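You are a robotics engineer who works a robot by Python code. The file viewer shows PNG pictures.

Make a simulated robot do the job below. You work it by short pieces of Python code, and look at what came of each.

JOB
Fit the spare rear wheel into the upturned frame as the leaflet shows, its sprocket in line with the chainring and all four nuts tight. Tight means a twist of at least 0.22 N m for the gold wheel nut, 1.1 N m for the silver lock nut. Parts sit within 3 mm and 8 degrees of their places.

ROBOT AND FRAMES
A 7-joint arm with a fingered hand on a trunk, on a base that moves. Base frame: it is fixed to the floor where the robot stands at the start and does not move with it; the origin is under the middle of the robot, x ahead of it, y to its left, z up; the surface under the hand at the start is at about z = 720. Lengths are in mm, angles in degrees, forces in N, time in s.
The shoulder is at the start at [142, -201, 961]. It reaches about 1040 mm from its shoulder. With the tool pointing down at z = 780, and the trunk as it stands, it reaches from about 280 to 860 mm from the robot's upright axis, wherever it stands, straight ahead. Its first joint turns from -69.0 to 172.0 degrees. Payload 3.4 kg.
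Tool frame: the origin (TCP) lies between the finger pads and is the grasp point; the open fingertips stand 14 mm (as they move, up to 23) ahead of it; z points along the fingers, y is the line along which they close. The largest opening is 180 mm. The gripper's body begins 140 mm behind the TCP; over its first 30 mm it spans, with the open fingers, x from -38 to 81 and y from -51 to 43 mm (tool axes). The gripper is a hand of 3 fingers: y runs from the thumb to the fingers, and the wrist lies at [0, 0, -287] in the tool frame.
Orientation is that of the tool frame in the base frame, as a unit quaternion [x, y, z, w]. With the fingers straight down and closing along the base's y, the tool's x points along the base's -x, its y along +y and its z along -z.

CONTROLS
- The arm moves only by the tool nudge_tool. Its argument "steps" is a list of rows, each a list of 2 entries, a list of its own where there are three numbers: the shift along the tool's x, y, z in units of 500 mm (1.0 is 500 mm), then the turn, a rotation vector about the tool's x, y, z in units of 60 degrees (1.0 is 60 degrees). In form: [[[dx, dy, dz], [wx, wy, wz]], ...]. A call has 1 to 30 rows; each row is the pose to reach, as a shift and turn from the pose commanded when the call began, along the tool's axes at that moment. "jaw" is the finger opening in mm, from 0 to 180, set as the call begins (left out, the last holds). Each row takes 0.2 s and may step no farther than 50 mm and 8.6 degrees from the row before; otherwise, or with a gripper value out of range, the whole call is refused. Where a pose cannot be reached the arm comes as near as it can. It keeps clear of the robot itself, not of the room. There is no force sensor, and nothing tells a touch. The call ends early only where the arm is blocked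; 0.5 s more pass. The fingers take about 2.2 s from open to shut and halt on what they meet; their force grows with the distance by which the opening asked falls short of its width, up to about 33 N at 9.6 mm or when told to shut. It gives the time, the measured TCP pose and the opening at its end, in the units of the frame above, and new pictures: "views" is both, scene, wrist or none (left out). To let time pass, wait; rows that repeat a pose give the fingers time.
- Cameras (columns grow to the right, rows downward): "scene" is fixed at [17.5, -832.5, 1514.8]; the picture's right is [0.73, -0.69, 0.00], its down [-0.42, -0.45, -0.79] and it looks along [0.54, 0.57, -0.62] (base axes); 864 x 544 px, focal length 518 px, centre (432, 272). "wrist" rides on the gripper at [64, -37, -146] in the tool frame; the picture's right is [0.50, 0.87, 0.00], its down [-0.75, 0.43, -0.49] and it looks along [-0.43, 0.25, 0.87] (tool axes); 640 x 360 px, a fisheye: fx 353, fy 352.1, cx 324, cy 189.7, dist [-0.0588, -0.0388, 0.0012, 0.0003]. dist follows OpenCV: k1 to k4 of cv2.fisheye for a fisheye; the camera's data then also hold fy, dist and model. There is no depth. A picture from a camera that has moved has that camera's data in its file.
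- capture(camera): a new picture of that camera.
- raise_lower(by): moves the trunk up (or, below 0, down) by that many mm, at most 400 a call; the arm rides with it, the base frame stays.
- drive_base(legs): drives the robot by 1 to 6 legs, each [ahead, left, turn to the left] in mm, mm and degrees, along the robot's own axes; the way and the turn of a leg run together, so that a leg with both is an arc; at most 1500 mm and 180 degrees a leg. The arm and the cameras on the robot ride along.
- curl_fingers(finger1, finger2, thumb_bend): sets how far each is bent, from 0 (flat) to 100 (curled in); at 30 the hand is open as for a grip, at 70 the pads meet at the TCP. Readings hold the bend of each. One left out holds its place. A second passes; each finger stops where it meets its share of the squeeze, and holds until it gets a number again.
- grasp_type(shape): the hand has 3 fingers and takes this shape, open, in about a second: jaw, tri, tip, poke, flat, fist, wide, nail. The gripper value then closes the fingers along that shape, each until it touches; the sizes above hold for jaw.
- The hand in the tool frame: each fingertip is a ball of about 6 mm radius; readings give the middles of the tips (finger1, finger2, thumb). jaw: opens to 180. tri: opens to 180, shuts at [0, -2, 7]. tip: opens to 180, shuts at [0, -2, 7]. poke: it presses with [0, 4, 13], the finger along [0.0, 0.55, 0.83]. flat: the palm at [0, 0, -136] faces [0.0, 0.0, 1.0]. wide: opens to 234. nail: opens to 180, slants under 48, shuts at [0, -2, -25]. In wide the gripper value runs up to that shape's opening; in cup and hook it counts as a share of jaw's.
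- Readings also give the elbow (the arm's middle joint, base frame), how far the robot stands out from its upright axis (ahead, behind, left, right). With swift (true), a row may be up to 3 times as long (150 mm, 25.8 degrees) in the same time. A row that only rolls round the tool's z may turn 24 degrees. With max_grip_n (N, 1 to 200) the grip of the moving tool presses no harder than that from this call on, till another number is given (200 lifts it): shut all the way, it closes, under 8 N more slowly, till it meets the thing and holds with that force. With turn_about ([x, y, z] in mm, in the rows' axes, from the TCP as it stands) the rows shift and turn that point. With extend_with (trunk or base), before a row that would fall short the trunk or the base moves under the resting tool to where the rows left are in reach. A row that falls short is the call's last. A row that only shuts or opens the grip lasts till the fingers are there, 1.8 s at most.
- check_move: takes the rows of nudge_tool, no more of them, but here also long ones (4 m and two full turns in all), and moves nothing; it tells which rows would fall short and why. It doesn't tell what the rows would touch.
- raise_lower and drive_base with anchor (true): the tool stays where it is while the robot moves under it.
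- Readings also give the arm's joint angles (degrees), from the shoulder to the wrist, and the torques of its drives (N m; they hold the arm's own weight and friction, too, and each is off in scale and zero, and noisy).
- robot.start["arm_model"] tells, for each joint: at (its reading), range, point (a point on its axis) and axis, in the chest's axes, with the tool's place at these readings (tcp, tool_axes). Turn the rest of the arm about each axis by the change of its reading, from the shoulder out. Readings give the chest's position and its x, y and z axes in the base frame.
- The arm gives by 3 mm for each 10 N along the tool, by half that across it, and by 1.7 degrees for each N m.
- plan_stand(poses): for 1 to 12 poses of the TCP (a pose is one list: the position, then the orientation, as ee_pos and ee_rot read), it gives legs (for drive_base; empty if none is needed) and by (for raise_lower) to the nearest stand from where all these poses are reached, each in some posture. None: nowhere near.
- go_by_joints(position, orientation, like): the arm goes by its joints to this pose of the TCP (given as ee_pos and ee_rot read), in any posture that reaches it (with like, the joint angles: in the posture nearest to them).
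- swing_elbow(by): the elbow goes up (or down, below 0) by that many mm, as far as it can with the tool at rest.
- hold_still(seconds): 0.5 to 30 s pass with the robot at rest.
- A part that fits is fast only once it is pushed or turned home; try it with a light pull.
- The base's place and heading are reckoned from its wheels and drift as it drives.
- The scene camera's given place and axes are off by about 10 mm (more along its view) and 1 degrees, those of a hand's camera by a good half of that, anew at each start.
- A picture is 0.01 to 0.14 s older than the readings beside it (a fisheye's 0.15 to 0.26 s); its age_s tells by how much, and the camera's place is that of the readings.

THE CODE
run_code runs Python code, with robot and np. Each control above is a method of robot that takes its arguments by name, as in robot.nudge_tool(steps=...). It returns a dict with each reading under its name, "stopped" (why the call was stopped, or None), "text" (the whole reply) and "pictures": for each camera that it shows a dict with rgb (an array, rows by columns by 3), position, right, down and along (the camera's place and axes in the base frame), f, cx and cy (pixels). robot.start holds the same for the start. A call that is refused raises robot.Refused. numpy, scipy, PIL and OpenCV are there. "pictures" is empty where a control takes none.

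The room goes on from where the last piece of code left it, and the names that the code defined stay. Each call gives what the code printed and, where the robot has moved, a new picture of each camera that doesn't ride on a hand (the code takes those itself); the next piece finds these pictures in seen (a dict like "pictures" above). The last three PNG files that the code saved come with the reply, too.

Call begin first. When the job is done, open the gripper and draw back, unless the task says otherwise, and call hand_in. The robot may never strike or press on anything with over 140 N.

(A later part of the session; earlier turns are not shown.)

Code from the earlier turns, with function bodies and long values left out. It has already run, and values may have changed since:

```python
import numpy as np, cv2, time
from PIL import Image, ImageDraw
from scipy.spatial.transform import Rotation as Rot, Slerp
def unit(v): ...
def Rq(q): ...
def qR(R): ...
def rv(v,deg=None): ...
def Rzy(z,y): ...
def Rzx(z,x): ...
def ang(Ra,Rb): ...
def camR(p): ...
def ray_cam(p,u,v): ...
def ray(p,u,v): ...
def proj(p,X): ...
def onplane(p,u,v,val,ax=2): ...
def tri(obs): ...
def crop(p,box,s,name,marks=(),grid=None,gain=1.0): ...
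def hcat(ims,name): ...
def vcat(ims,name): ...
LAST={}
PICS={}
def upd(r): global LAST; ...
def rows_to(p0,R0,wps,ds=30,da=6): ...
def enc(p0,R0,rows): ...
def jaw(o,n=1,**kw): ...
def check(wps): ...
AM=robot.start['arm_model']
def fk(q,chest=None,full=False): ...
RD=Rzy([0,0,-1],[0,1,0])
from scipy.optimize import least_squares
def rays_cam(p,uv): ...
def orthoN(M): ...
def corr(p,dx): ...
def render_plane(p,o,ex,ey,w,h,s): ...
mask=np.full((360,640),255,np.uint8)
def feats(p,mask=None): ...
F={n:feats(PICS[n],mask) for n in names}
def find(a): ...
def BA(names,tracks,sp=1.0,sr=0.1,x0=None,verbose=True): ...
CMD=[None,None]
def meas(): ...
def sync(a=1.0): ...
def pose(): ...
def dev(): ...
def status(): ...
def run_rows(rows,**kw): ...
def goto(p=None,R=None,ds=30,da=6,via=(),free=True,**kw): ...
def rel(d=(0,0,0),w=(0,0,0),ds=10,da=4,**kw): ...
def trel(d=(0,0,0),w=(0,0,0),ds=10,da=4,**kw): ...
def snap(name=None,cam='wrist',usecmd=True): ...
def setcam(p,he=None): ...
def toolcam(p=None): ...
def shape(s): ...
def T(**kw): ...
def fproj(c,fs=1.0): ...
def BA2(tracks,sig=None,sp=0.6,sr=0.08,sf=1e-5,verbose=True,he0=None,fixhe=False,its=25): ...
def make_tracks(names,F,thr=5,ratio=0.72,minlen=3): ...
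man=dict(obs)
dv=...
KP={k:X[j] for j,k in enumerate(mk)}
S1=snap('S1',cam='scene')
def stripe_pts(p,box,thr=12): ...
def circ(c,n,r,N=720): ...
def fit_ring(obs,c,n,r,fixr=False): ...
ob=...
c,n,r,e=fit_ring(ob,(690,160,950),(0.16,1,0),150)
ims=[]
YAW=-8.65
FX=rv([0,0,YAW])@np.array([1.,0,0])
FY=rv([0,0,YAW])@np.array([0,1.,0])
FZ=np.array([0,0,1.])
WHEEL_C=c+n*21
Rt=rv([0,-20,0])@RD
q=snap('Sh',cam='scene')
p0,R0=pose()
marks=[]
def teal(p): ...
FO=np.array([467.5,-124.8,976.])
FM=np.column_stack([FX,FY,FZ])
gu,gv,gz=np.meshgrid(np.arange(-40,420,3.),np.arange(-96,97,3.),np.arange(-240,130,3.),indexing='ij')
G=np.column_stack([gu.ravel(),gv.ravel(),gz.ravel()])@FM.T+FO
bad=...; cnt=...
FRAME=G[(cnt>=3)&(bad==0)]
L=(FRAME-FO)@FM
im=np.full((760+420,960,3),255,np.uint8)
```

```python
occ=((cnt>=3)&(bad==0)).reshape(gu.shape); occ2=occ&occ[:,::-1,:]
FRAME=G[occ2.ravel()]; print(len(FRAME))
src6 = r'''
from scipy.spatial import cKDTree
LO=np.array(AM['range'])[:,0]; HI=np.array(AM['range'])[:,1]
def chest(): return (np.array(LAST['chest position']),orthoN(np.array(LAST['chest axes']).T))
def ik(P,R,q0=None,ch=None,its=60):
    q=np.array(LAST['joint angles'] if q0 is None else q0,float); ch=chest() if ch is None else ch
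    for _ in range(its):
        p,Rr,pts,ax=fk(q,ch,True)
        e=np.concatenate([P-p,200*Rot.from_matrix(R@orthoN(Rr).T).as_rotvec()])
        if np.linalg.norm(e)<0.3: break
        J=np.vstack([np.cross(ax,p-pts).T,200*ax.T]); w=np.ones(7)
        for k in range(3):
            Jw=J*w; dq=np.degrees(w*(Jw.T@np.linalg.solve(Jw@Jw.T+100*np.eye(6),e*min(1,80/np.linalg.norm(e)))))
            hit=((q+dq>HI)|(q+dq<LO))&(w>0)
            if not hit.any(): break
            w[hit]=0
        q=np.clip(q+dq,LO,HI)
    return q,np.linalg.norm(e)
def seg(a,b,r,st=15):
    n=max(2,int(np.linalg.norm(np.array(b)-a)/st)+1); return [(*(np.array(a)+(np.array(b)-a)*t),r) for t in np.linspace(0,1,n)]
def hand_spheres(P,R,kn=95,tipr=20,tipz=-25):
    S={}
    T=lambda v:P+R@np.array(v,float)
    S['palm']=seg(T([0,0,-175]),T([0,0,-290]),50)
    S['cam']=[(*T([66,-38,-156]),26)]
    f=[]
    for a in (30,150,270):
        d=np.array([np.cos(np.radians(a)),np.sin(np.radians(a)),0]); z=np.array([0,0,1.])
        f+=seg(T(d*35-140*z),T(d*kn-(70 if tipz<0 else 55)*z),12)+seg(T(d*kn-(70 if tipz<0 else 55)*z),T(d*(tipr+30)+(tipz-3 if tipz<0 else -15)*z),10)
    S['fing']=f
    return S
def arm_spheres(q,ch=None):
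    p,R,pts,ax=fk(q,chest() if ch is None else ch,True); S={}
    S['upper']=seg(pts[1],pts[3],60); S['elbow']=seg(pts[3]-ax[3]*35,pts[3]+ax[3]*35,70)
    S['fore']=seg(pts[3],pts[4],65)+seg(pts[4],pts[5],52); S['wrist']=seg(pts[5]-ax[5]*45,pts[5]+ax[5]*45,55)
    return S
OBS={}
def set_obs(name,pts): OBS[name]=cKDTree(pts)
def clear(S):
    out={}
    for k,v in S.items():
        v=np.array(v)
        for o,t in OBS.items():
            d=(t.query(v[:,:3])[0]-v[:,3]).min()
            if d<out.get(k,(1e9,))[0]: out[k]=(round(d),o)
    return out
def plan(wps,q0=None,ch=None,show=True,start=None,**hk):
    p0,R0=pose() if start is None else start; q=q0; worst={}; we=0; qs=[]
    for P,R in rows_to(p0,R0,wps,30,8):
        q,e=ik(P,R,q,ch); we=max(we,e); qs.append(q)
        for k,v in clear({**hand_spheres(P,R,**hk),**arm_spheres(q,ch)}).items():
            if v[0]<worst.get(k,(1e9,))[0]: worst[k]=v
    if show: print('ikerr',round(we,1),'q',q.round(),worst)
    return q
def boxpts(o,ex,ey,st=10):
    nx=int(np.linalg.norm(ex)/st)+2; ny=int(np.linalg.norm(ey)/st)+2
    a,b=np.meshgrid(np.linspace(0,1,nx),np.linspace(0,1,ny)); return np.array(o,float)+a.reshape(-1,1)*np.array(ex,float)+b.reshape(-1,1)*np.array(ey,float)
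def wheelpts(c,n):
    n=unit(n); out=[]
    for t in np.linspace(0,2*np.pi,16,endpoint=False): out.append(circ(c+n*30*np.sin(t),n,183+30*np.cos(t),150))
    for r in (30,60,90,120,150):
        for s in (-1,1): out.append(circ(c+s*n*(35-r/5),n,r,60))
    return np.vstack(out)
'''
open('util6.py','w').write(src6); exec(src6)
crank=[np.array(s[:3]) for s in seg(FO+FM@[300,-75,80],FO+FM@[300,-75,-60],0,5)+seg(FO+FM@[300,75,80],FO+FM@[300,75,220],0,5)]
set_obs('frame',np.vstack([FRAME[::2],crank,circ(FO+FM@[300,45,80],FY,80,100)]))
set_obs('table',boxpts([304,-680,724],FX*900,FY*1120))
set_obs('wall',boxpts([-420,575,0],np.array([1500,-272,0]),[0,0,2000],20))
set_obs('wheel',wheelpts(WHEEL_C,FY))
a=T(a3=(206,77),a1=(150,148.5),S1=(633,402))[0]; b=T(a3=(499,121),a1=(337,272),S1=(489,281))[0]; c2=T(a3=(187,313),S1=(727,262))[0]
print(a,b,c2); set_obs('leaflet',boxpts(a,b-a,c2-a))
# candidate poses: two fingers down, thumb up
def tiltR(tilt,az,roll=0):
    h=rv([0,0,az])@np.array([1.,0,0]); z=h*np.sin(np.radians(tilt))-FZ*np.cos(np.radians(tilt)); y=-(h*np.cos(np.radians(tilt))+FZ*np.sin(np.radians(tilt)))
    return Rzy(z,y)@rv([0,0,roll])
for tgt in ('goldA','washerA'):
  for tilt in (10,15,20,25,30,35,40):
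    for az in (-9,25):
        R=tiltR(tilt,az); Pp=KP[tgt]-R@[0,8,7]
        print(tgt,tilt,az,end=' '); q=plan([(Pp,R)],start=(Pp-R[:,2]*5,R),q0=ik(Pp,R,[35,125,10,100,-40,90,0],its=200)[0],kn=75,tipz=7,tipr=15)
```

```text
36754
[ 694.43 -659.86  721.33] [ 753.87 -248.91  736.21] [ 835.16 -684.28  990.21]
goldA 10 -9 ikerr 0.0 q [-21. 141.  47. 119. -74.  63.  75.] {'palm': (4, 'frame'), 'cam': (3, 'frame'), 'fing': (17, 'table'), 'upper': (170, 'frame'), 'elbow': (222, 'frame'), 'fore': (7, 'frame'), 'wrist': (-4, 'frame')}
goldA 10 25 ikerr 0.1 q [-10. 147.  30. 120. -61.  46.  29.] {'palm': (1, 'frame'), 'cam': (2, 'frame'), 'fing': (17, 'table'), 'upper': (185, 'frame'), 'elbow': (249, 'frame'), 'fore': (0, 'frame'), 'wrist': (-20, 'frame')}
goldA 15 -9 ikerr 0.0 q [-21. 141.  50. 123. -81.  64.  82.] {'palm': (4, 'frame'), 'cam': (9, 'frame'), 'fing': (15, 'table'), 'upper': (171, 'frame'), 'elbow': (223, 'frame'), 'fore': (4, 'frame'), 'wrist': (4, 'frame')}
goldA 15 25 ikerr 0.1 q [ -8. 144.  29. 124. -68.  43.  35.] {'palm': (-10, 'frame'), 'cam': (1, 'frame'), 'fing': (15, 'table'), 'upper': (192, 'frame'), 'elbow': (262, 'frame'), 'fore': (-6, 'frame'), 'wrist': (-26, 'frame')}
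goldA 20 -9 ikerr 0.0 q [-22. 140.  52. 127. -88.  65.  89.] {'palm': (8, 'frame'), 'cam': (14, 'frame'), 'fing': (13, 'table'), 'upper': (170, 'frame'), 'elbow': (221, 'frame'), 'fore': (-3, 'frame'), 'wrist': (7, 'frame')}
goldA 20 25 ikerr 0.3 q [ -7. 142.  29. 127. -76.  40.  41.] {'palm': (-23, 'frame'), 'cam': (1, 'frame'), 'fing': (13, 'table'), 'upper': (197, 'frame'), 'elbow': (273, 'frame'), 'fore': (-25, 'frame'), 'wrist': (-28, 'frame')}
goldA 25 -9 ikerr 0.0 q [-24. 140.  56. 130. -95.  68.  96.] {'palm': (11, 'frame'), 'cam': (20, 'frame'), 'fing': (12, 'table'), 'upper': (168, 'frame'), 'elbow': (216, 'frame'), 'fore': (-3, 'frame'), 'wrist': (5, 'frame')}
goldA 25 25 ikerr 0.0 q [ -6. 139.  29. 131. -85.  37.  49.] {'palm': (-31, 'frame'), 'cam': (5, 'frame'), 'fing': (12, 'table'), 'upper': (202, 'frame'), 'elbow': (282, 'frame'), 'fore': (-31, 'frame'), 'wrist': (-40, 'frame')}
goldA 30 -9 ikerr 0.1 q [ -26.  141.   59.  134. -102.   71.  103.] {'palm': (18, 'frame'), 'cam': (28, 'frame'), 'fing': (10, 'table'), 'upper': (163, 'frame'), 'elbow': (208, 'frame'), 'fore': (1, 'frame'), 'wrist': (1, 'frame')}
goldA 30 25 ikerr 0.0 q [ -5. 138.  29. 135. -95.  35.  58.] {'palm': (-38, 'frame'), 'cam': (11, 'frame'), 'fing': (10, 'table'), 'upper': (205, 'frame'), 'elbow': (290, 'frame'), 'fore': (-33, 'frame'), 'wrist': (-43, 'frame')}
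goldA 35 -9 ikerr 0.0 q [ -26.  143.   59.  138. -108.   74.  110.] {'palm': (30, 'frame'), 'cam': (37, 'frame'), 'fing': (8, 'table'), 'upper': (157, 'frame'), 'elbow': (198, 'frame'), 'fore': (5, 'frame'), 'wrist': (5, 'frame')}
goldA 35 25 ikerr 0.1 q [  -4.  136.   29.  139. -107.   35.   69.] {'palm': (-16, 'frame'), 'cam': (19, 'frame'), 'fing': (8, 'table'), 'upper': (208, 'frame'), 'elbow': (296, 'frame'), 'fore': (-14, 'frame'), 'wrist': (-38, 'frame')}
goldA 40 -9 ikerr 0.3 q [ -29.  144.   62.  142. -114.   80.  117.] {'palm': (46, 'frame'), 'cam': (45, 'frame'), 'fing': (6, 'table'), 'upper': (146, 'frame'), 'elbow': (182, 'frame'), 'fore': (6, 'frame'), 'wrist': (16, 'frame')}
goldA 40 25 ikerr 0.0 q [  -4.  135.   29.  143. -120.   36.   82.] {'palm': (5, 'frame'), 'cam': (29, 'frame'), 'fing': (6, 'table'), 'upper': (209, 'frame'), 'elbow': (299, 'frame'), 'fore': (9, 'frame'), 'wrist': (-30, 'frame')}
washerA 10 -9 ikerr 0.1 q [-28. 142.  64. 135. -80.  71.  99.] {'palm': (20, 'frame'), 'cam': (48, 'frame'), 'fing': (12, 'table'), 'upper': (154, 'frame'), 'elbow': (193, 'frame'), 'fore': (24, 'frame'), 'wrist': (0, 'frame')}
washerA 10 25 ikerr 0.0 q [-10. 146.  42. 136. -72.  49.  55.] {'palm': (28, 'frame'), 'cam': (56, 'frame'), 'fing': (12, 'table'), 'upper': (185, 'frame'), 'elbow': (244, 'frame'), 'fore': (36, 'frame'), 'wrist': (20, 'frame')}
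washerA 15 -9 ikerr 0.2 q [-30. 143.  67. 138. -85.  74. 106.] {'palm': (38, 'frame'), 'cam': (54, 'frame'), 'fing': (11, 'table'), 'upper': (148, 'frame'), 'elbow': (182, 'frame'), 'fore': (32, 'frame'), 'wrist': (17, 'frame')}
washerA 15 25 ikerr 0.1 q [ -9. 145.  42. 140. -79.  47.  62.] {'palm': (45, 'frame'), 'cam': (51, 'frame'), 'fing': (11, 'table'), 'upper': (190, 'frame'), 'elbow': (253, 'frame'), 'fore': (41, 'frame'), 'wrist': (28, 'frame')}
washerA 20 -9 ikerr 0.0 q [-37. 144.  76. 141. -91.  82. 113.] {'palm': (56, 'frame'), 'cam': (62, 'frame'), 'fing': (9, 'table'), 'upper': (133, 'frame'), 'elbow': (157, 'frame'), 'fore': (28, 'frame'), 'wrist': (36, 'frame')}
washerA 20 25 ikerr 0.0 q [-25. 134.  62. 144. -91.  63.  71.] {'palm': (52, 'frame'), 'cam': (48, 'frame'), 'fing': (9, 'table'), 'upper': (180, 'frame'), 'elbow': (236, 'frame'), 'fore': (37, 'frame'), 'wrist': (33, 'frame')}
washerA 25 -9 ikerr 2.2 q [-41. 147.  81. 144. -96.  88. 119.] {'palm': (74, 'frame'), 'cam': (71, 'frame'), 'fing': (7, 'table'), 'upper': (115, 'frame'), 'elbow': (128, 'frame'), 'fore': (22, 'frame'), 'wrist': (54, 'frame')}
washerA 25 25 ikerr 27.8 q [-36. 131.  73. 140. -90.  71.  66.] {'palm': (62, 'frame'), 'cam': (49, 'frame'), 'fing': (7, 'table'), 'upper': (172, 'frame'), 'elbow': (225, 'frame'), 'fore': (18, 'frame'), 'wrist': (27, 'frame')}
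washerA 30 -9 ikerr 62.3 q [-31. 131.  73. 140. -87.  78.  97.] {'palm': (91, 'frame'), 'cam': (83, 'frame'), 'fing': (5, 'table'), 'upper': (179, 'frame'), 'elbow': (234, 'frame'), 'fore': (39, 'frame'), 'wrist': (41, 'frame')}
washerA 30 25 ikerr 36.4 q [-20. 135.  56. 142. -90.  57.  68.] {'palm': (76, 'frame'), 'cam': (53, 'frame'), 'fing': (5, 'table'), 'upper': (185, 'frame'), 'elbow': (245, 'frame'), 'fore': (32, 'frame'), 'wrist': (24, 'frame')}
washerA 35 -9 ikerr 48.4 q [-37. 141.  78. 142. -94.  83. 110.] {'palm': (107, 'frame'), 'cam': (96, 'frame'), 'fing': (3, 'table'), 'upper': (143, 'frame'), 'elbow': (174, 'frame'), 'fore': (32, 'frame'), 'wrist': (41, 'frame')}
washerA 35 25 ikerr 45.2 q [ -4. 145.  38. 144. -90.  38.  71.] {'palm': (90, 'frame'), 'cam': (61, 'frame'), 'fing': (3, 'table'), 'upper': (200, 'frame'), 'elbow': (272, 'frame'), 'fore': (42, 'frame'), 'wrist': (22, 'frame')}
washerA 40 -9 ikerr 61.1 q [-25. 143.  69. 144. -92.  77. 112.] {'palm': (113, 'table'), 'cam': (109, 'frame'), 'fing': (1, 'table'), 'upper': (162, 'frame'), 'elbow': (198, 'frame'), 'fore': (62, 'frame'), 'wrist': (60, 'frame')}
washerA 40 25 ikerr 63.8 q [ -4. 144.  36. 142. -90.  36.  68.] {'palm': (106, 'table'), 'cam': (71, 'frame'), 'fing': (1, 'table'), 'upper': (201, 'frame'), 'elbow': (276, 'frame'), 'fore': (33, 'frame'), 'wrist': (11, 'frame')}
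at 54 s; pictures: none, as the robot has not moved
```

```python
for tgt in ('goldA','washerA'):
  for tilt in ((35,40,45,50) if tgt=='goldA' else (10,15,20,30,45)):
    for az in ((60,75,90) if tgt=='goldA' else (30,45,75)):
        R=tiltR(tilt,az); Pp=KP[tgt]-R@[0,8,7]
        print(tgt,tilt,az,end=' '); q=plan([(Pp,R)],start=(Pp-R[:,2]*5,R),q0=ik(Pp,R,[35,115,-10,100,-40,60,0],its=200)[0],kn=75,tipz=7,tipr=15)
```

```text
goldA 35 60 ikerr 0.3 q [ -4. 122.  16. 128. -60.  27. -26.] {'palm': (-6, 'frame'), 'cam': (0, 'frame'), 'fing': (8, 'table'), 'upper': (221, 'frame'), 'elbow': (309, 'table'), 'fore': (16, 'frame'), 'wrist': (-13, 'frame')}
goldA 35 75 ikerr 0.0 q [-11. 119.  21. 122. -47.  36. -53.] {'palm': (-8, 'frame'), 'cam': (-7, 'frame'), 'fing': (8, 'table'), 'upper': (219, 'frame'), 'elbow': (283, 'table'), 'fore': (24, 'frame'), 'wrist': (-11, 'frame')}
goldA 35 90 ikerr 0.0 q [-17. 122.  25. 116. -38.  45. -74.] {'palm': (-13, 'frame'), 'cam': (-2, 'frame'), 'fing': (8, 'table'), 'upper': (211, 'frame'), 'elbow': (278, 'table'), 'fore': (26, 'frame'), 'wrist': (-14, 'frame')}
goldA 40 60 ikerr 0.0 q [ -4. 115.  15. 129. -62.  26. -29.] {'palm': (14, 'frame'), 'cam': (9, 'frame'), 'fing': (6, 'table'), 'upper': (226, 'frame'), 'elbow': (278, 'table'), 'fore': (35, 'frame'), 'wrist': (5, 'frame')}
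goldA 40 75 ikerr 0.0 q [-12. 114.  19. 123. -45.  35. -58.] {'palm': (11, 'frame'), 'cam': (-3, 'frame'), 'fing': (5, 'table'), 'upper': (224, 'frame'), 'elbow': (259, 'table'), 'fore': (41, 'frame'), 'wrist': (8, 'frame')}
goldA 40 90 ikerr 0.0 q [-18. 118.  24. 116. -33.  44. -80.] {'palm': (4, 'frame'), 'cam': (-7, 'frame'), 'fing': (5, 'table'), 'upper': (215, 'frame'), 'elbow': (261, 'table'), 'fore': (45, 'frame'), 'wrist': (8, 'frame')}
goldA 45 60 ikerr 0.3 q [  0. 114.   4. 131. -53.  18. -42.] {'palm': (33, 'frame'), 'cam': (21, 'frame'), 'fing': (3, 'table'), 'upper': (230, 'frame'), 'elbow': (281, 'table'), 'fore': (56, 'frame'), 'wrist': (21, 'frame')}
goldA 45 75 ikerr 0.1 q [-10. 112.  14. 123. -38.  31. -69.] {'palm': (29, 'frame'), 'cam': (8, 'frame'), 'fing': (3, 'table'), 'upper': (227, 'frame'), 'elbow': (252, 'table'), 'fore': (60, 'frame'), 'wrist': (29, 'frame')}
goldA 45 90 ikerr 0.0 q [-19. 116.  22. 115. -28.  44. -87.] {'palm': (21, 'frame'), 'cam': (-2, 'frame'), 'fing': (3, 'table'), 'upper': (218, 'frame'), 'elbow': (247, 'table'), 'fore': (62, 'frame'), 'wrist': (31, 'frame')}
goldA 50 60 ikerr 0.1 q [ 42.  79. -22. 129. -81.  47. -25.] {'palm': (51, 'frame'), 'cam': (35, 'frame'), 'fing': (1, 'table'), 'upper': (144, 'table'), 'elbow': (110, 'table'), 'fore': (76, 'frame'), 'wrist': (49, 'frame')}
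goldA 50 75 ikerr 0.2 q [ 47.  71. -24. 119. -72.  61. -46.] {'palm': (46, 'frame'), 'cam': (22, 'frame'), 'fing': (1, 'table'), 'upper': (93, 'table'), 'elbow': (61, 'table'), 'fore': (62, 'table'), 'wrist': (54, 'frame')}
goldA 50 90 ikerr 0.0 q [ 52.  57. -20. 109. -72.  83. -57.] {'palm': (37, 'frame'), 'cam': (6, 'frame'), 'fing': (1, 'table'), 'upper': (19, 'table'), 'elbow': (-8, 'table'), 'fore': (2, 'table'), 'wrist': (53, 'frame')}
washerA 10 30 ikerr 0.1 q [-11. 145.  43. 136. -72.  50.  50.] {'palm': (28, 'frame'), 'cam': (59, 'frame'), 'fing': (12, 'table'), 'upper': (185, 'frame'), 'elbow': (244, 'frame'), 'fore': (32, 'frame'), 'wrist': (22, 'frame')}
washerA 10 45 ikerr 0.0 q [-12. 142.  42. 136. -70.  49.  31.] {'palm': (29, 'frame'), 'cam': (60, 'frame'), 'fing': (12, 'table'), 'upper': (187, 'frame'), 'elbow': (249, 'frame'), 'fore': (24, 'frame'), 'wrist': (13, 'frame')}
washerA 10 75 ikerr 0.0 q [-18. 136.  47. 133. -68.  54.  -3.] {'palm': (16, 'frame'), 'cam': (38, 'frame'), 'fing': (12, 'table'), 'upper': (185, 'frame'), 'elbow': (248, 'frame'), 'fore': (3, 'frame'), 'wrist': (-2, 'frame')}
washerA 15 30 ikerr 0.1 q [ -9. 144.  42. 140. -78.  46.  55.] {'palm': (40, 'frame'), 'cam': (53, 'frame'), 'fing': (10, 'table'), 'upper': (192, 'frame'), 'elbow': (256, 'frame'), 'fore': (37, 'frame'), 'wrist': (22, 'frame')}
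washerA 15 45 ikerr 0.0 q [-10. 139.  40. 139. -76.  46.  34.] {'palm': (24, 'frame'), 'cam': (61, 'frame'), 'fing': (10, 'table'), 'upper': (195, 'frame'), 'elbow': (265, 'frame'), 'fore': (23, 'frame'), 'wrist': (3, 'frame')}
washerA 15 75 ikerr 0.0 q [ -3. 143.  25. 136. -57.  35. -18.] {'palm': (-4, 'frame'), 'cam': (46, 'frame'), 'fing': (10, 'table'), 'upper': (203, 'frame'), 'elbow': (284, 'frame'), 'fore': (-1, 'frame'), 'wrist': (-37, 'frame')}
washerA 20 30 ikerr 0.0 q [ -7. 143.  41. 144. -85.  43.  62.] {'palm': (45, 'frame'), 'cam': (48, 'frame'), 'fing': (9, 'table'), 'upper': (197, 'frame'), 'elbow': (267, 'frame'), 'fore': (45, 'frame'), 'wrist': (23, 'frame')}
washerA 20 45 ikerr 0.0 q [-19. 129.  51. 142. -85.  53.  40.] {'palm': (25, 'frame'), 'cam': (54, 'frame'), 'fing': (9, 'table'), 'upper': (197, 'frame'), 'elbow': (271, 'frame'), 'fore': (24, 'frame'), 'wrist': (-3, 'frame')}
washerA 20 75 ikerr 0.0 q [ -3. 138.  22. 138. -59.  33. -20.] {'palm': (-18, 'frame'), 'cam': (56, 'frame'), 'fing': (9, 'table'), 'upper': (209, 'frame'), 'elbow': (297, 'frame'), 'fore': (-14, 'frame'), 'wrist': (-42, 'frame')}
washerA 30 30 ikerr 31.0 q [-16. 133.  50. 143. -90.  51.  60.] {'palm': (68, 'frame'), 'cam': (50, 'frame'), 'fing': (5, 'table'), 'upper': (195, 'frame'), 'elbow': (265, 'frame'), 'fore': (30, 'frame'), 'wrist': (9, 'frame')}
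washerA 30 45 ikerr 21.5 q [-37. 116.  69. 143. -90.  60.  33.] {'palm': (45, 'frame'), 'cam': (46, 'frame'), 'fing': (5, 'table'), 'upper': (209, 'frame'), 'elbow': (213, 'table'), 'fore': (15, 'frame'), 'wrist': (-22, 'frame')}
washerA 30 75 ikerr 0.0 q [ -3. 123.  19. 140. -65.  32. -25.] {'palm': (-4, 'frame'), 'cam': (55, 'frame'), 'fing': (5, 'table'), 'upper': (221, 'frame'), 'elbow': (322, 'table'), 'fore': (0, 'frame'), 'wrist': (-4, 'frame')}
washerA 45 30 ikerr 71.2 q [ 169.   60. -143.  143.  -93.   39.   45.] {'palm': (98, 'table'), 'cam': (77, 'frame'), 'fing': (-1, 'table'), 'upper': (218, 'frame'), 'elbow': (294, 'table'), 'fore': (15, 'frame'), 'wrist': (-16, 'frame')}
washerA 45 45 ikerr 63.5 q [ 42.  68. -12. 138. -90.  69.   1.] {'palm': (91, 'table'), 'cam': (63, 'frame'), 'fing': (-1, 'table'), 'upper': (85, 'table'), 'elbow': (54, 'table'), 'fore': (45, 'frame'), 'wrist': (42, 'frame')}
washerA 45 75 ikerr 0.1 q [ 57.  85. -40. 140. -76.  48. -31.] {'palm': (49, 'frame'), 'cam': (53, 'frame'), 'fing': (-1, 'table'), 'upper': (182, 'table'), 'elbow': (146, 'table'), 'fore': (62, 'frame'), 'wrist': (58, 'frame')}
at 54 s; pictures: none, as the robot has not moved
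```

```python
shape('jaw'); jaw(100,2)
views={
'c1':([435,-600,800],rv([0,0,-30])@RD),
'c2':([420,-470,805],rv([0,0,-10])@RD),
'c3':([600,-450,810],rv([0,0,-40])@RD),
'c4':([560,-380,815],rv([0,0,10])@RD),
}
plan([([450,-550,950],RD)]+list(views.values()),kn=95,tipz=7,tipr=56)
goto([450,-550,950],RD)
ims=[]
for k,(Pp,R) in views.items():
    r=goto(Pp,R); status(); ims.append(crop(snap(k),(0,0,640,360),1.5,None))
    if r.get('bad'): break
vcat([hcat(ims[0:2],None),hcat(ims[2:4],None)],'w.png')
```

```text
ikerr 0.3 q [105.  71. -56. 100. -89. 115. 108.] {'palm': (113, 'frame'), 'cam': (190, 'frame'), 'fing': (69, 'leaflet'), 'upper': (170, 'table'), 'elbow': (127, 'table'), 'fore': (133, 'frame'), 'wrist': (99, 'frame')}
t 60.8 pos [ 435.2 -599.7  798.7] z [-0.  0. -1.] y [0.5  0.87 0.  ] dev [ 0.15  0.22 -0.97] [ 0.11  0.06 -0.01] open 99.3 q [54.8, 119.1, -38.8, 94.9, -65.9, 83.4, 106.8] elbow [76.7, -544.4, 1117.3]
t 62.4 pos [ 420.4 -469.2  803.3] z [-0. -0. -1.] y [ 0.17  0.99 -0.  ] dev [ 0.3   0.6  -1.28] [-0.17  0.01  0.1 ] open 99.3 q [56.9, 120.3, -32.3, 115.0, -66.0, 83.0, 106.9] elbow [67.3, -542.1, 1123.6]
t 64.4 pos [ 600.8 -449.8  808.9] z [-0. -0. -1.] y [ 0.64  0.77 -0.  ] dev [ 0.6   0.15 -0.83] [-0.05  0.11  0.09] open 99.3 q [4.8, 126.3, 7.3, 89.5, -55.2, 76.5, 133.9] elbow [249.7, -510.7, 1167.3]
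t 66.7 pos [ 559.5 -379.6  814.9] z [ 0. -0. -1.] y [-0.17  0.99 -0.  ] dev [-0.38  0.3  -0.08] [-0.16 -0.1  -0.18] open 99.3 q [7.8, 122.1, 14.8, 102.2, -61.0, 79.8, 98.7] elbow [232.6, -520.7, 1154.6]
at 67 s; pictures: scene, w.png
```

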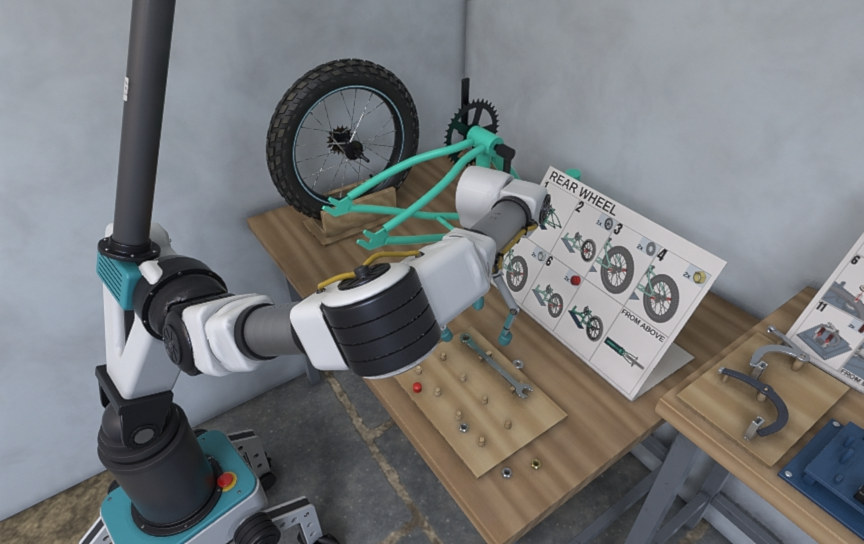

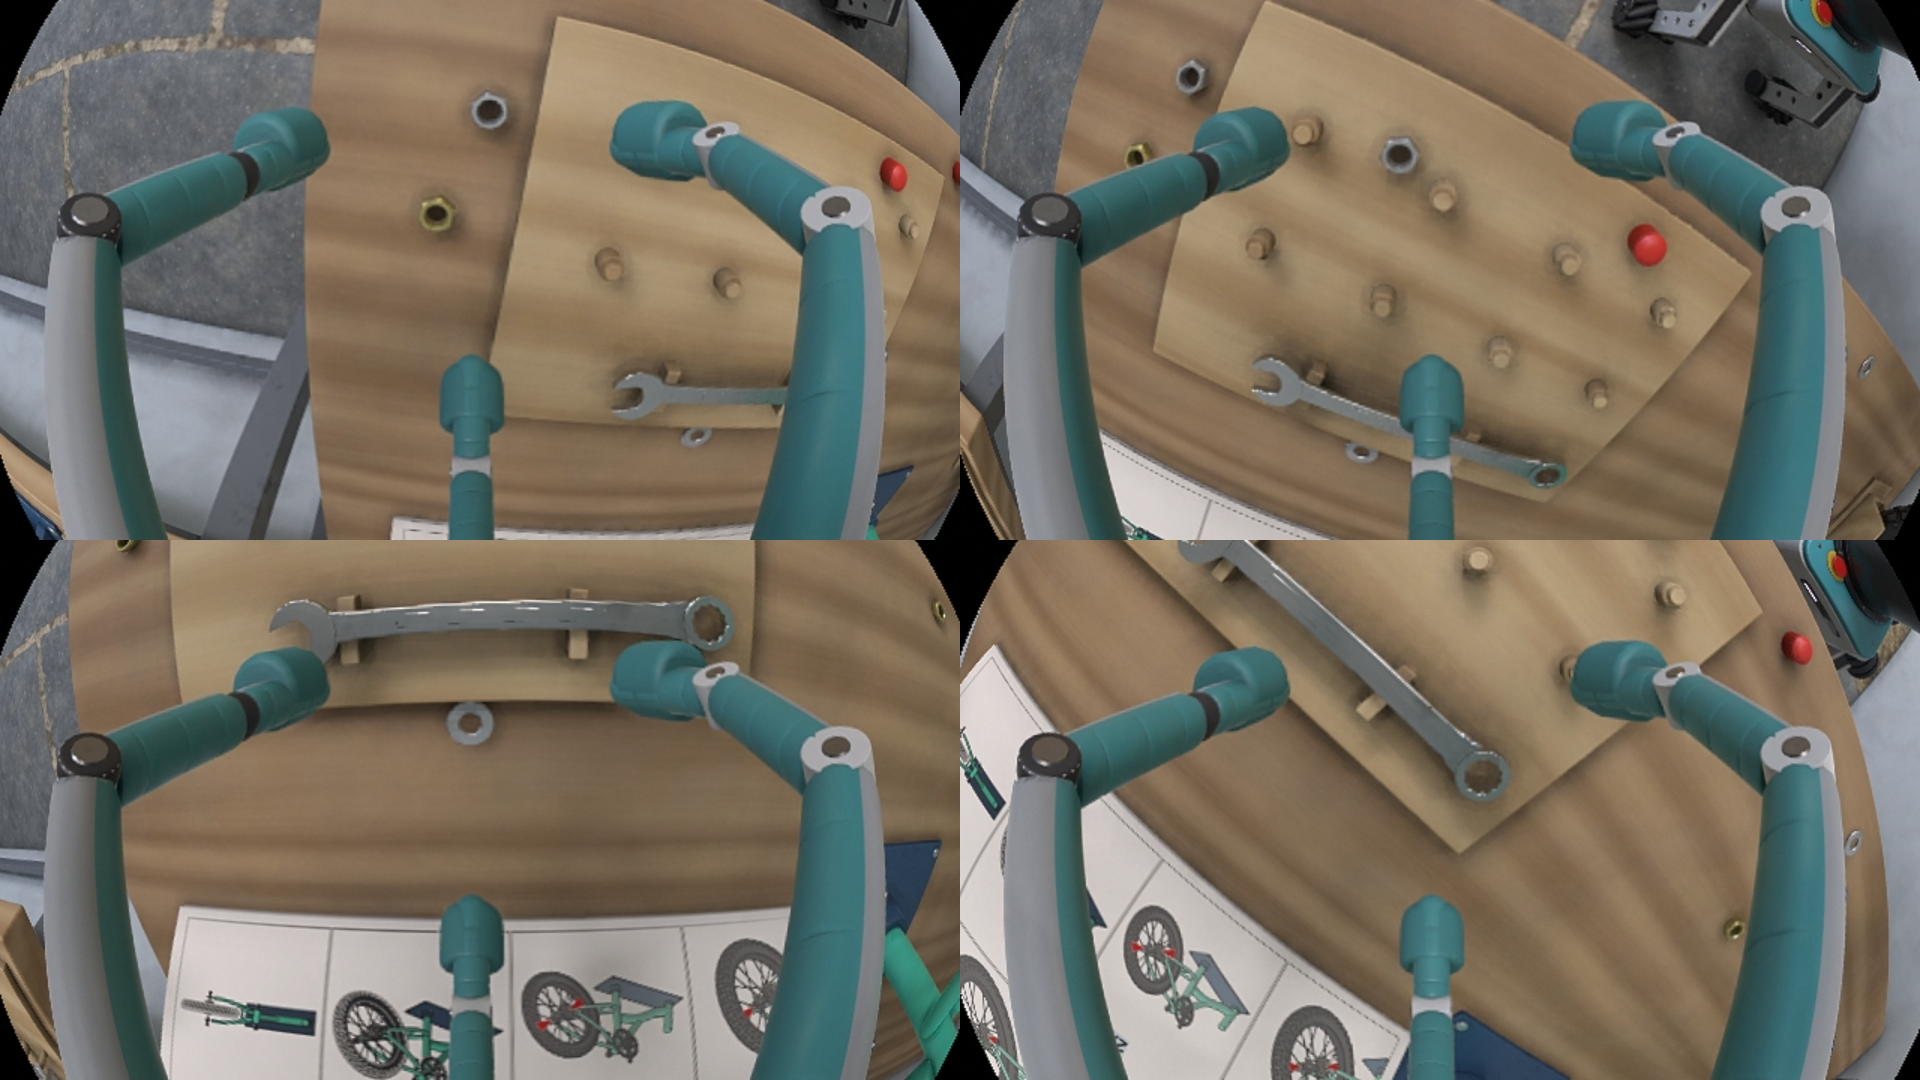

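```python
def topview(p,c,w,h,s,name=None,ex=None,ey=None,grid=5,gain=1.0,marks=()):
    ex=-FY if ex is None else np.array(ex,float); ey=-FX if ey is None else np.array(ey,float)
    im=Image.fromarray(np.clip(render_plane(p,c,ex,ey,w,h,s)*float(gain),0,255).astype(np.uint8)); d=ImageDraw.Draw(im)
    if grid:
        for i in range(-int(w/2/grid),int(w/2/grid)+1):
            for j in range(-int(h/2/grid),int(h/2/grid)+1):
                X=(w/2+i*grid)*s; Y=(h/2+j*grid)*s; col=(255,0,0) if i==0 and j==0 else (255,255,0); d.ellipse([X-1,Y-1,X+1,Y+1],fill=col)
    for m in marks:
        X=(w/2+(np.array(m)-c)@ex)*s; Y=(h/2+(np.array(m)-c)@ey)*s; d.ellipse([X-1.5,Y-1.5,X+1.5,Y+1.5],fill=(255,0,255))
    if name: im.save(name)
    return im
a=[crop(PICS['c1'],(271,123,311,163),10,None,grid=10),crop(PICS['c1'],(306,54,346,94),10,None,grid=10),crop(PICS['c2'],(273,84,313,124),10,None,grid=10),crop(PICS['c2'],(438,143,478,183),10,None,grid=10)]
b=[crop(PICS['c3'],(293,102,333,142),10,None,grid=10),crop(PICS['c1'],(444,271,484,311),10,None,grid=10),crop(PICS['c4'],(328,137,368,177),10,None,grid=10),crop(PICS['c2'],(302,111,342,151),10,None,grid=10)]
vcat([hcat(a,None),hcat(b,None)],'c1.png')
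crop(PICS['c3'],(170,15,500,100),5,'c2.png',grid=10)
```

```text
at 67 s; pictures: c1.png, c2.png
```

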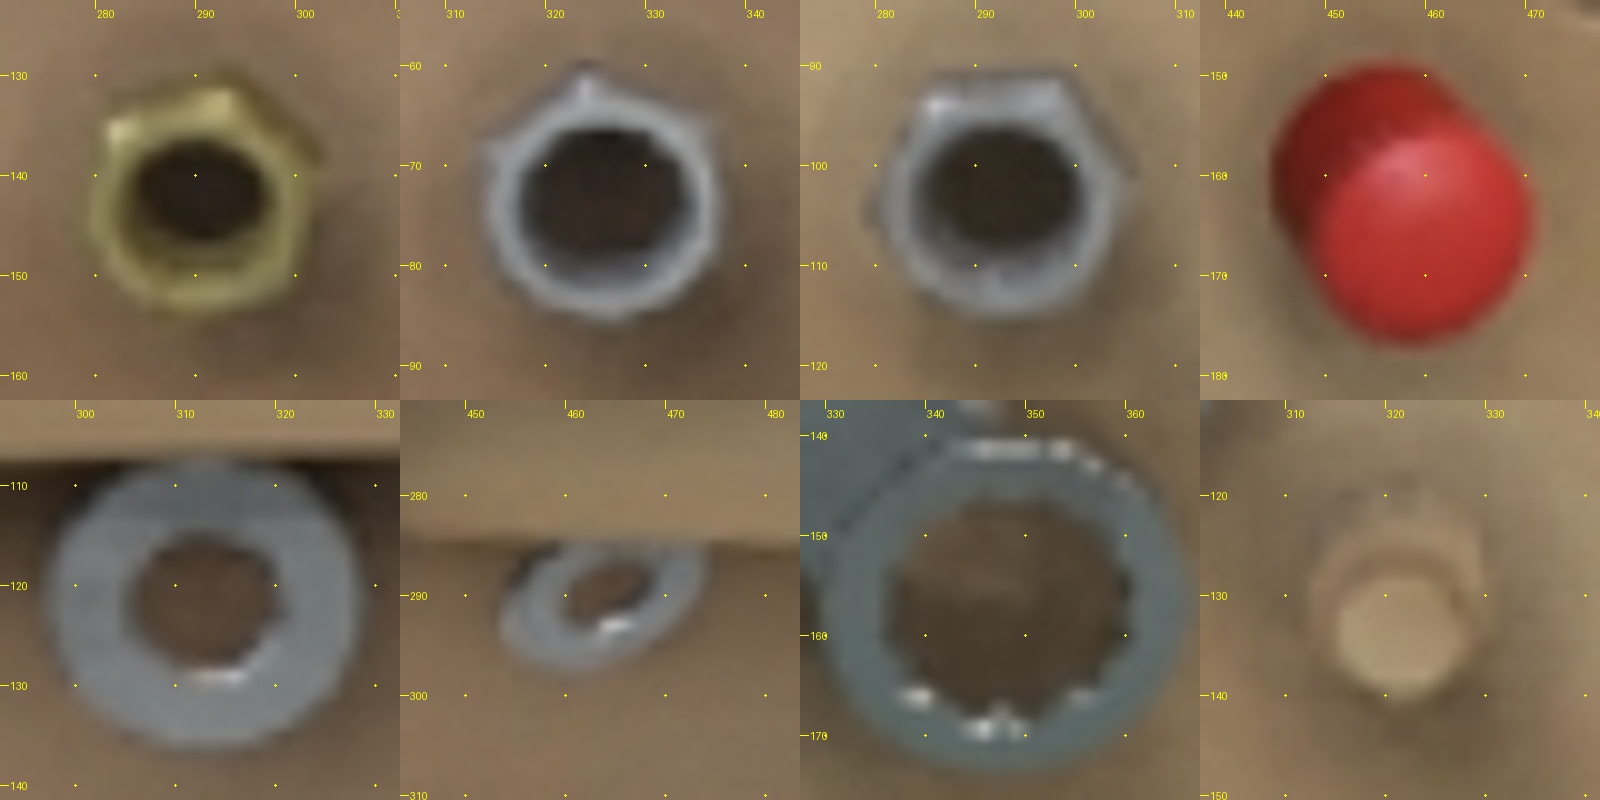

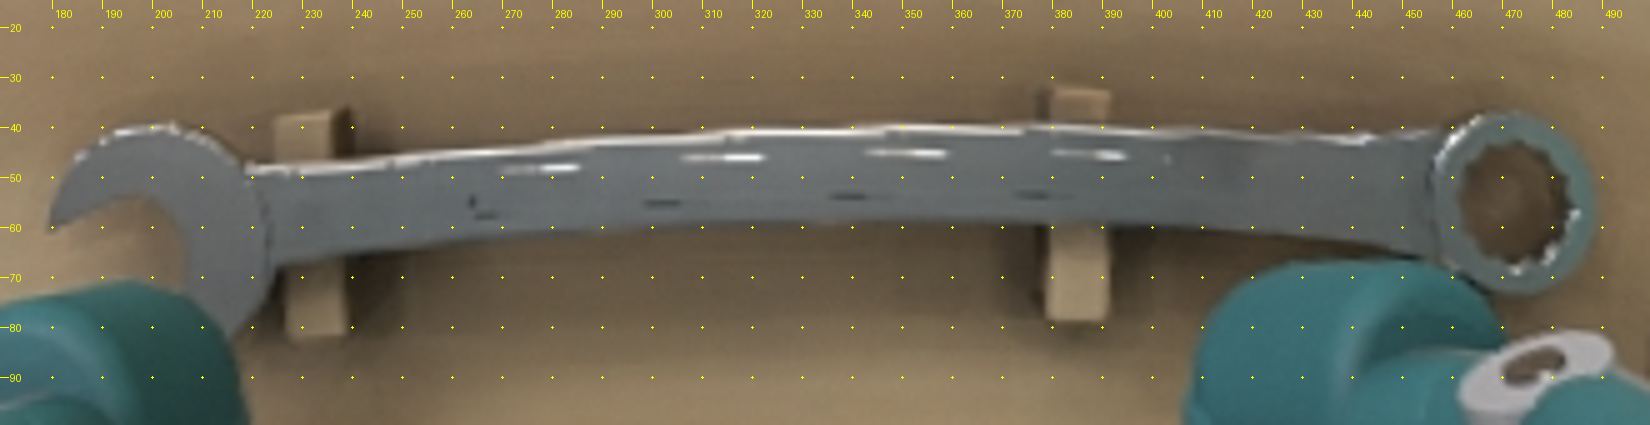

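```python
goto([560,-450,900],RD)
r=shape('poke'); print(r['text'])
p=snap('poke'); a=crop(p,(0,0,640,360),2,'w.png',marks=proj(toolcam(),np.array(LAST['fingertips'])))
q=snap(cam='scene'); c=proj(q,pose()[0]); crop(q,(c[0]-80,c[1]-120,c[0]+80,c[1]+40),6,'s.png',marks=proj(q,pose()[0]+np.array(LAST['fingertips'])@pose()[1].T))
```

```text
time_s: 69.7
ee_pos: [558.2, -452.5, 898.6]
ee_rot: [-0.003, 1.0, 0.001, -0.002]
opening: 0.1
shape: poke
bend: [74.0, 75.0, 70.0]
fingertips: [[12.5, 8.2, -40.9], [-13.1, 7.6, -44.9], [0.5, 3.2, 6.8]]
joint angles: [15.7, 122.7, 11.7, 89.6, -58.0, 91.3, 95.7]
joint torques: [11.2, 15.13, 8.75, -5.06, 1.1, -0.02, 0.04]
elbow: [207.5, -521.9, 1170.2]
trunk travel left (down, up): [-75.0, 467.0]
robot x, y, heading: [2.9, -1.5, -0.0]
stands out: [644.0, 255.0, 236.0, 607.0]
chest position: [128.9, -6.1, 966.7]
chest axes: [[0.909, 0.0024, -0.4168], [0.0, 1.0, 0.0058], [0.4168, -0.0053, 0.909]]
at 70 s; pictures: scene, w.png, s.png
```

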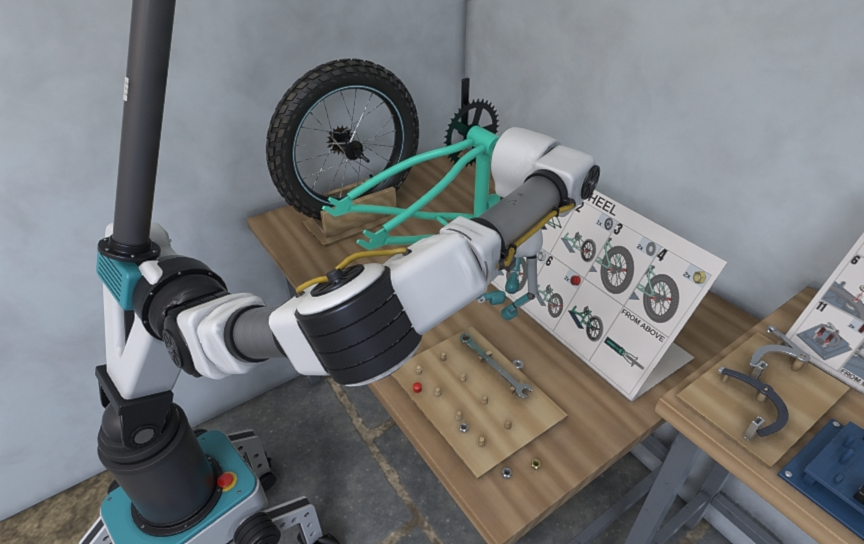

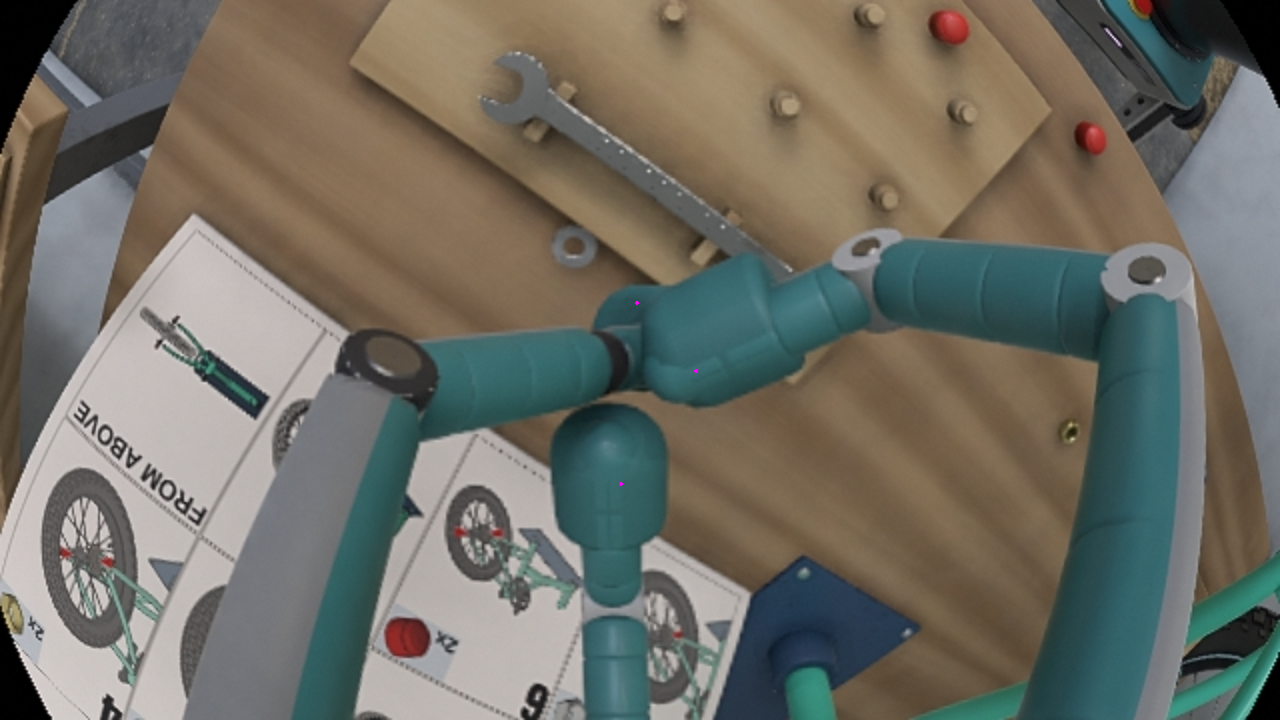

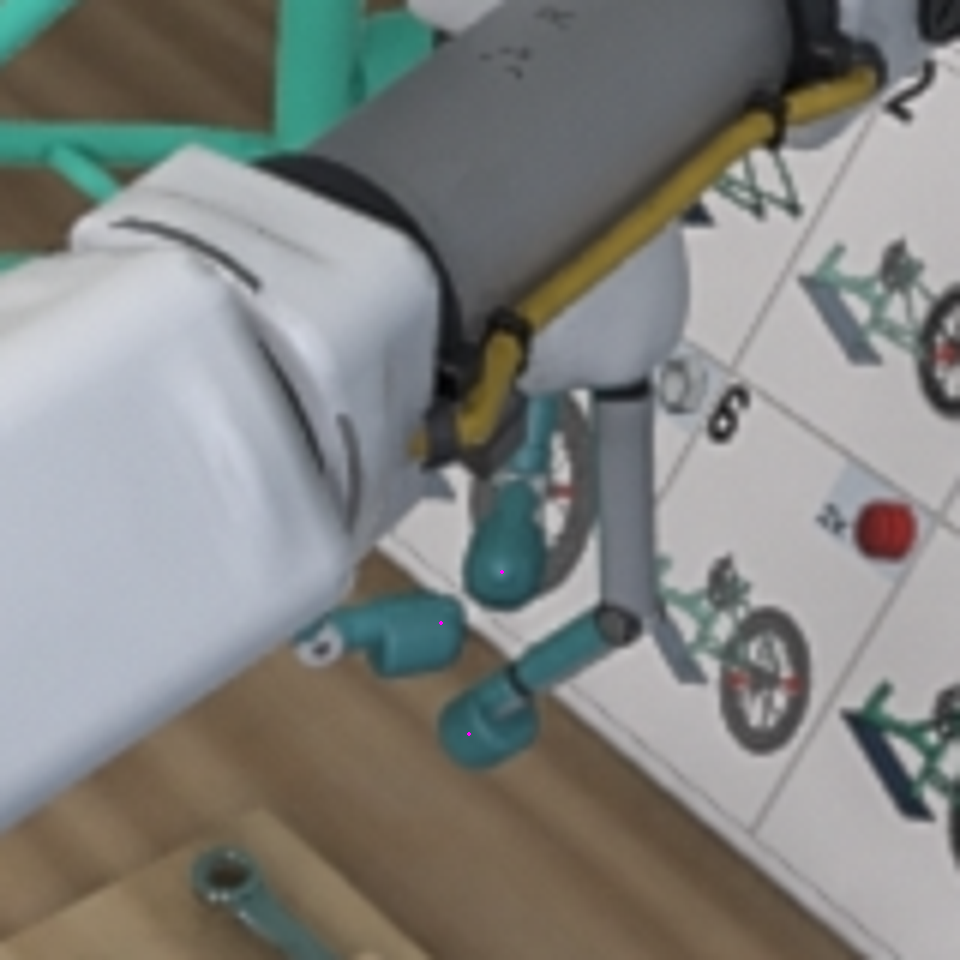

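```python
names=['a0','a1','a2','a3','a4','a5','a6','a7','b1','b2','b3','b4','c1','c2','c3','c4']
mask2=np.full((360,640),255,np.uint8)
cv2.fillPoly(mask2,[np.array([[0,0],[60,0],[30,120],[150,85],[170,62],[225,62],[228,115],[90,180],[115,360],[0,360]]),np.array([[640,0],[580,0],[600,120],[480,60],[400,60],[400,120],[530,180],[495,360],[640,360]]),np.array([[288,230],[342,230],[342,360],[288,360]])],0)
for nme in names:
    if nme not in F: F[nme]=feats(PICS[nme],mask2)
tracks=make_tracks(names,F,thr=3.5)
man2={k:dict(v) for k,v in man.items()}
man2['washerB'].update(c3=(313,121.3),c1=(464,289.3))
man2['goldB'].update(c1=(290.8,142.7)); man2['silvB'].update(c1=(325.8,73.2)); man2['silvA'].update(c2=(292.7,102.8)); man2['capB'].update(c2=(457.8,163))
man2['ring']=dict(c3=(472.3,55.4),c4=(348,157.3),S=(465,337),c2=(391.3,316.3))
man2['goldBtop']=dict(c1=(290.5,143.9),S=(535.6,462.8)); man2['silvBtop']=dict(c1=(325.9,74.2),S=(506.5,471.6)); man2['silvAtop']=dict(c2=(292.6,104.4),S=(463.3,426.8))
man2['peg']=dict(c2=(321.5,134.3),S=(458.6,412.6))
man2['bc1']=dict(c1=(372,11),S=(477.3,477.2)); man2['bc2']=dict(c4=(332.5,208),S=(471,326)); man2['bc3']=dict(c4=(534,47),c2=(526.5,180.5),S=(388.5,369.5))
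mk=list(man2); mt=[list(man2[k].items()) for k in mk]
for nme in names:   # back to the raw poses
    p=PICS[nme]
    if nme in dv and 'P0' not in p: p['P0']=p['P']-dv[nme][:3]; p['R0']=rv(-dv[nme][3:])@p['R']
    if 'P0' not in p: p['P0']=p['P'].copy(); p['R0']=p['R'].copy()
    p['P']=p['P0'].copy(); p['R']=p['R0'].copy(); setcam(p)
g,dv,X,r,ot=BA2(mt+tracks,sig=[0.5]*len(mt)+[0.3]*len(tracks),sp=0.8,sr=0.15)
for j,k in enumerate(mk): print(k,X[j],np.linalg.norm(r[ot==j],axis=1))
```

```text
med px 0.19193145685521032 
g [  3.53   6.74   2.43  -0.27   0.57   0.26   3.38   3.51 -14.53  -0.67  -0.08   0.71  -0.  ] f% -2.676941071337366e-05 
sd [0.48 0.77 0.93 0.07 0.08 0.08 2.79 3.29 1.75 0.18 0.16 0.1  0.  ]
a0 [-0.75 -0.54  0.99  0.18  0.05 -0.03] 378
a1 [-0.71  1.41 -0.25  0.15 -0.13 -0.03] 375
a2 [-1.32  0.12 -0.    0.12  0.29 -0.09] 452
a3 [ 0.05 -0.07  0.9  -0.1  -0.03  0.21] 382
a4 [ 1.96 -0.49  0.51 -0.1  -0.12  0.08] 175
a5 [-0.37  0.33  0.29 -0.14  0.08  0.31] 142
a6 [ 0.01 -0.38 -0.6   0.03 -0.09 -0.29] 183
a7 [ 1.14  1.23 -1.42  0.18 -0.06  0.29] 208
b1 [-0.07 -0.09 -0.43 -0.2  -0.09 -0.36] 73
b2 [-0.16  0.7   0.76 -0.14  0.05  0.45] 277
b3 [ 0.33 -0.24  0.65 -0.   -0.14  0.05] 267
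b4 [-0.39 -0.31 -0.03 -0.2   0.1  -0.23] 13
c1 [ 0.53  0.87 -0.21  0.03 -0.09  0.05] 15
c2 [ 0.39 -1.14 -0.14  0.03 -0.05 -0.26] 23
c3 [-1.27  0.2  -1.04 -0.08  0.26  0.21] 40
c4 [ 0.62 -1.54  0.04  0.1   0.13 -0.49] 16
washerA [435.91 -89.25 725.64] [0.19 0.25 0.21 0.12 0.51 0.37]
goldA [ 548.79 -128.54  730.4 ] [0.58 0.26 0.56 0.49 0.27 0.37 0.2 ]
capA [ 403.79 -255.9   731.27] [0.16 0.21 0.41 0.25 0.21]
capB [ 417.95 -363.52  737.63] [0.08 0.32 0.24 0.16 0.02]
silvA [ 418.36 -485.04  736.29] [0.41 0.17 0.49 0.22 0.72 0.57]
goldB [ 457.93 -614.04  727.3 ] [0.12 0.1  0.12 0.68 0.15 0.48]
silvB [ 410.38 -591.    727.67] [0.5  0.33 0.2  0.34 0.24]
washerB [ 610.39 -453.3   723.92] [0.3  1.02 0.94 0.28 0.47 0.15 1.19 0.18]
Rlo [ 437.5  -191.99  980.58] [0.33 0.26 0.14 0.31]
Rup [ 452.62 -194.54  996.24] [0.42 0.05 0.24 0.09]
Llo [459.09 -51.91 980.87] [0.46 0.36 0.09 0.04 0.16]
Lup [473.82 -54.45 996.76] [0.33 0.26 0.18 0.32 0.14]
scr1 [ 726.45 -225.94  731.31] [0.05 0.46 0.5  0.16]
scr2 [ 743.63 -106.01  732.95] [0.17 0.29 0.35 0.19]
ring [ 571.01 -343.7   746.65] [0.44 0.49 0.48 0.26]
goldBtop [ 457.42 -614.3   730.31] [0.04 0.1 ]
silvBtop [ 410.34 -591.1   730.73] [0.02 0.05]
silvAtop [ 419.78 -484.94  735.63] [0.16 0.57]
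peg [ 430.29 -461.86  743.41] [0.03 0.08]
bc1 [ 368.78 -563.5   729.51] [0.11 0.31]
bc2 [ 614.83 -319.76  732.69] [0.07 0.21]
bc3 [ 409.41 -290.58  731.92] [0.11 0.1  0.63]
at 70 s; pictures: none, as the robot has not moved
```

```python
HE=g[:6].copy(); SC=g[6:12].copy()
for nme in names:
    p=PICS[nme]; p['P']=p['P0']+dv[nme][:3]; p['R']=rv(dv[nme][3:])@p['R0']; setcam(p)
KP={k:X[j] for j,k in enumerate(mk)}
src7=r'''
def tq(): return np.array(LAST['joint torques'])
TSIG=np.array([.2,.25,.2,.12,.03,.025,.03])
def force(dt,at=None):
    """outside force on the hand (N, base axes) that explains a change of the torques"""
    p,R,pts,ax=fk(LAST['joint angles'],None,True); at=p if at is None else p+R@np.array(at,float)
    J=np.cross(ax,at-pts)/1000
    return -np.linalg.lstsq(J/TSIG[:,None],dt/TSIG,rcond=None)[0]
def tips(): return np.array(LAST['fingertips'])
def line(tag=''):
    d,w=dev(); print(tag,'cmd',CMD[0],'dev',d,'tq',tq(),'tips',tips().ravel(),'o',LAST['opening'])
'''
open('util7.py','w').write(src7); exec(src7)
PK=np.array([0.3,3.5,7.])
R=tiltR(15,-9); tip=np.array([648,-459,760.]); 
plan([(tip-R@PK+[0,0,60],R),(tip-R@PK-[0,0,30],R)],kn=90,tipr=0)
goto(tip-R@PK,R,via=[(tip-R@PK+[0,0,60],R)]); status()
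rel([0,0,-22],ds=4); rel([0,0,-1]); t0=tq()
for i in range(14):
    rel([0,0,-1]); f=force(tq()-t0); print('tipz',round((CMD[0]+CMD[1]@PK)[2],1),'dev',dev()[0],'F',f,'tq',tq(),'th',tips()[2])
    if f[2]>4: break
crop(snap('t1'),(0,0,640,360),2,'w.png')
```

```text
ikerr 0.3 q [ -4. 112.  20.  95. -77.  65.  23.] {'palm': (133, 'table'), 'cam': (123, 'leaflet'), 'fing': (27, 'table'), 'upper': (227, 'frame'), 'elbow': (264, 'table'), 'fore': (177, 'frame'), 'wrist': (131, 'frame')}
t 73.5 pos [ 648.5 -460.2  768.8] z [ 0.26 -0.04 -0.97] y [-0.95  0.15 -0.26] dev [-0.82 -0.94  0.85] [ 0.04 -0.   -0.11] open 0.1 q [0.2, 112.5, 20.2, 94.9, -76.1, 68.9, 22.8] elbow [233.6, -551.9, 1091.2]
tipz 736.3 dev [0.78 0.16 1.65] F [ 0.67 -0.16 -1.15] tq [12.47 15.45  9.41 -3.66  1.05 -0.29  0.06] th [ 0.4 -0.4  7.1]
tipz 735.3 dev [ 1.58  0.26 -0.55] F [ 0.89  0.12 -1.22] tq [13.04 14.58  9.65 -3.16  0.93 -0.22  0.09] th [ 0.4 -0.4  7.1]
tipz 734.3 dev [1.48 0.46 0.25] F [ 0.69  0.17 -0.91] tq [13.11 14.64  9.37 -3.1   0.89 -0.25  0.08] th [ 0.4 -0.4  7.1]
tipz 733.3 dev [-0.32  1.06  0.35] F [ 0.26  0.08 -0.43] tq [12.89 14.46  9.13 -3.32  0.9  -0.34  0.1 ] th [ 0.4 -0.4  7.1]
tipz 732.3 dev [0.48 0.36 0.35] F [ 0.48  0.13 -1.29] tq [12.55 15.55  9.47 -3.84  0.97 -0.33  0.08] th [ 0.4 -0.4  7.1]
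tipz 731.3 dev [0.48 0.26 1.15] F [ 0.74 -0.07 -1.54] tq [12.47 15.22  9.79 -3.81  1.05 -0.29  0.01] th [ 0.4 -0.4  7.1]
tipz 730.3 dev [-0.12  0.06  0.85] F [ 0.27  0.04 -0.08] tq [12.39 14.61  9.58 -3.08  0.87 -0.31  0.13] th [ 0.4 -0.4  7.1]
tipz 729.3 dev [0.68 1.26 1.05] F [ 1.02 -0.05 -2.03] tq [12.87 15.52  9.68 -3.71  1.07 -0.25  0.01] th [ 0.4 -0.4  7.1]
tipz 728.3 dev [0.98 1.36 2.05] F [ 0.43 -0.02  0.24] tq [12.2  14.77  9.24 -3.02  0.89 -0.25  0.12] th [ 0.4 -0.4  7.1]
tipz 727.3 dev [ 0.28  0.26 -0.55] F [ 0.69 -0.24 -1.7 ] tq [12.67 15.21  9.44 -4.01  1.13 -0.33 -0.05] th [ 0.4 -0.4  7.1]
tipz 726.3 dev [ 0.58 -0.24 -0.35] F [ 1.04 -0.06 -1.23] tq [12.43 15.36  9.4  -3.58  1.04 -0.19  0.03] th [ 0.4 -0.4  7.1]
tipz 725.3 dev [ 0.58 -0.14  0.65] F [ 0.34 -0.03  0.09] tq [12.41 14.97  8.94 -3.19  0.91 -0.29  0.09] th [ 0.4 -0.4  7.1]
tipz 724.3 dev [0.78 1.36 2.85] F [ 1.57 -0.33  2.8 ] tq [11.36 13.38  7.16 -2.32  0.95  0.2   0.1 ] th [0.2 0.4 7.8]
tipz 723.3 dev [0.68 1.56 3.05] F [ 0.7  -1.    4.45] tq [ 9.83 13.92  7.49 -2.22  1.03  0.04 -0.03] th [0.2 0.4 7.8]
at 83 s; pictures: scene, w.png
```

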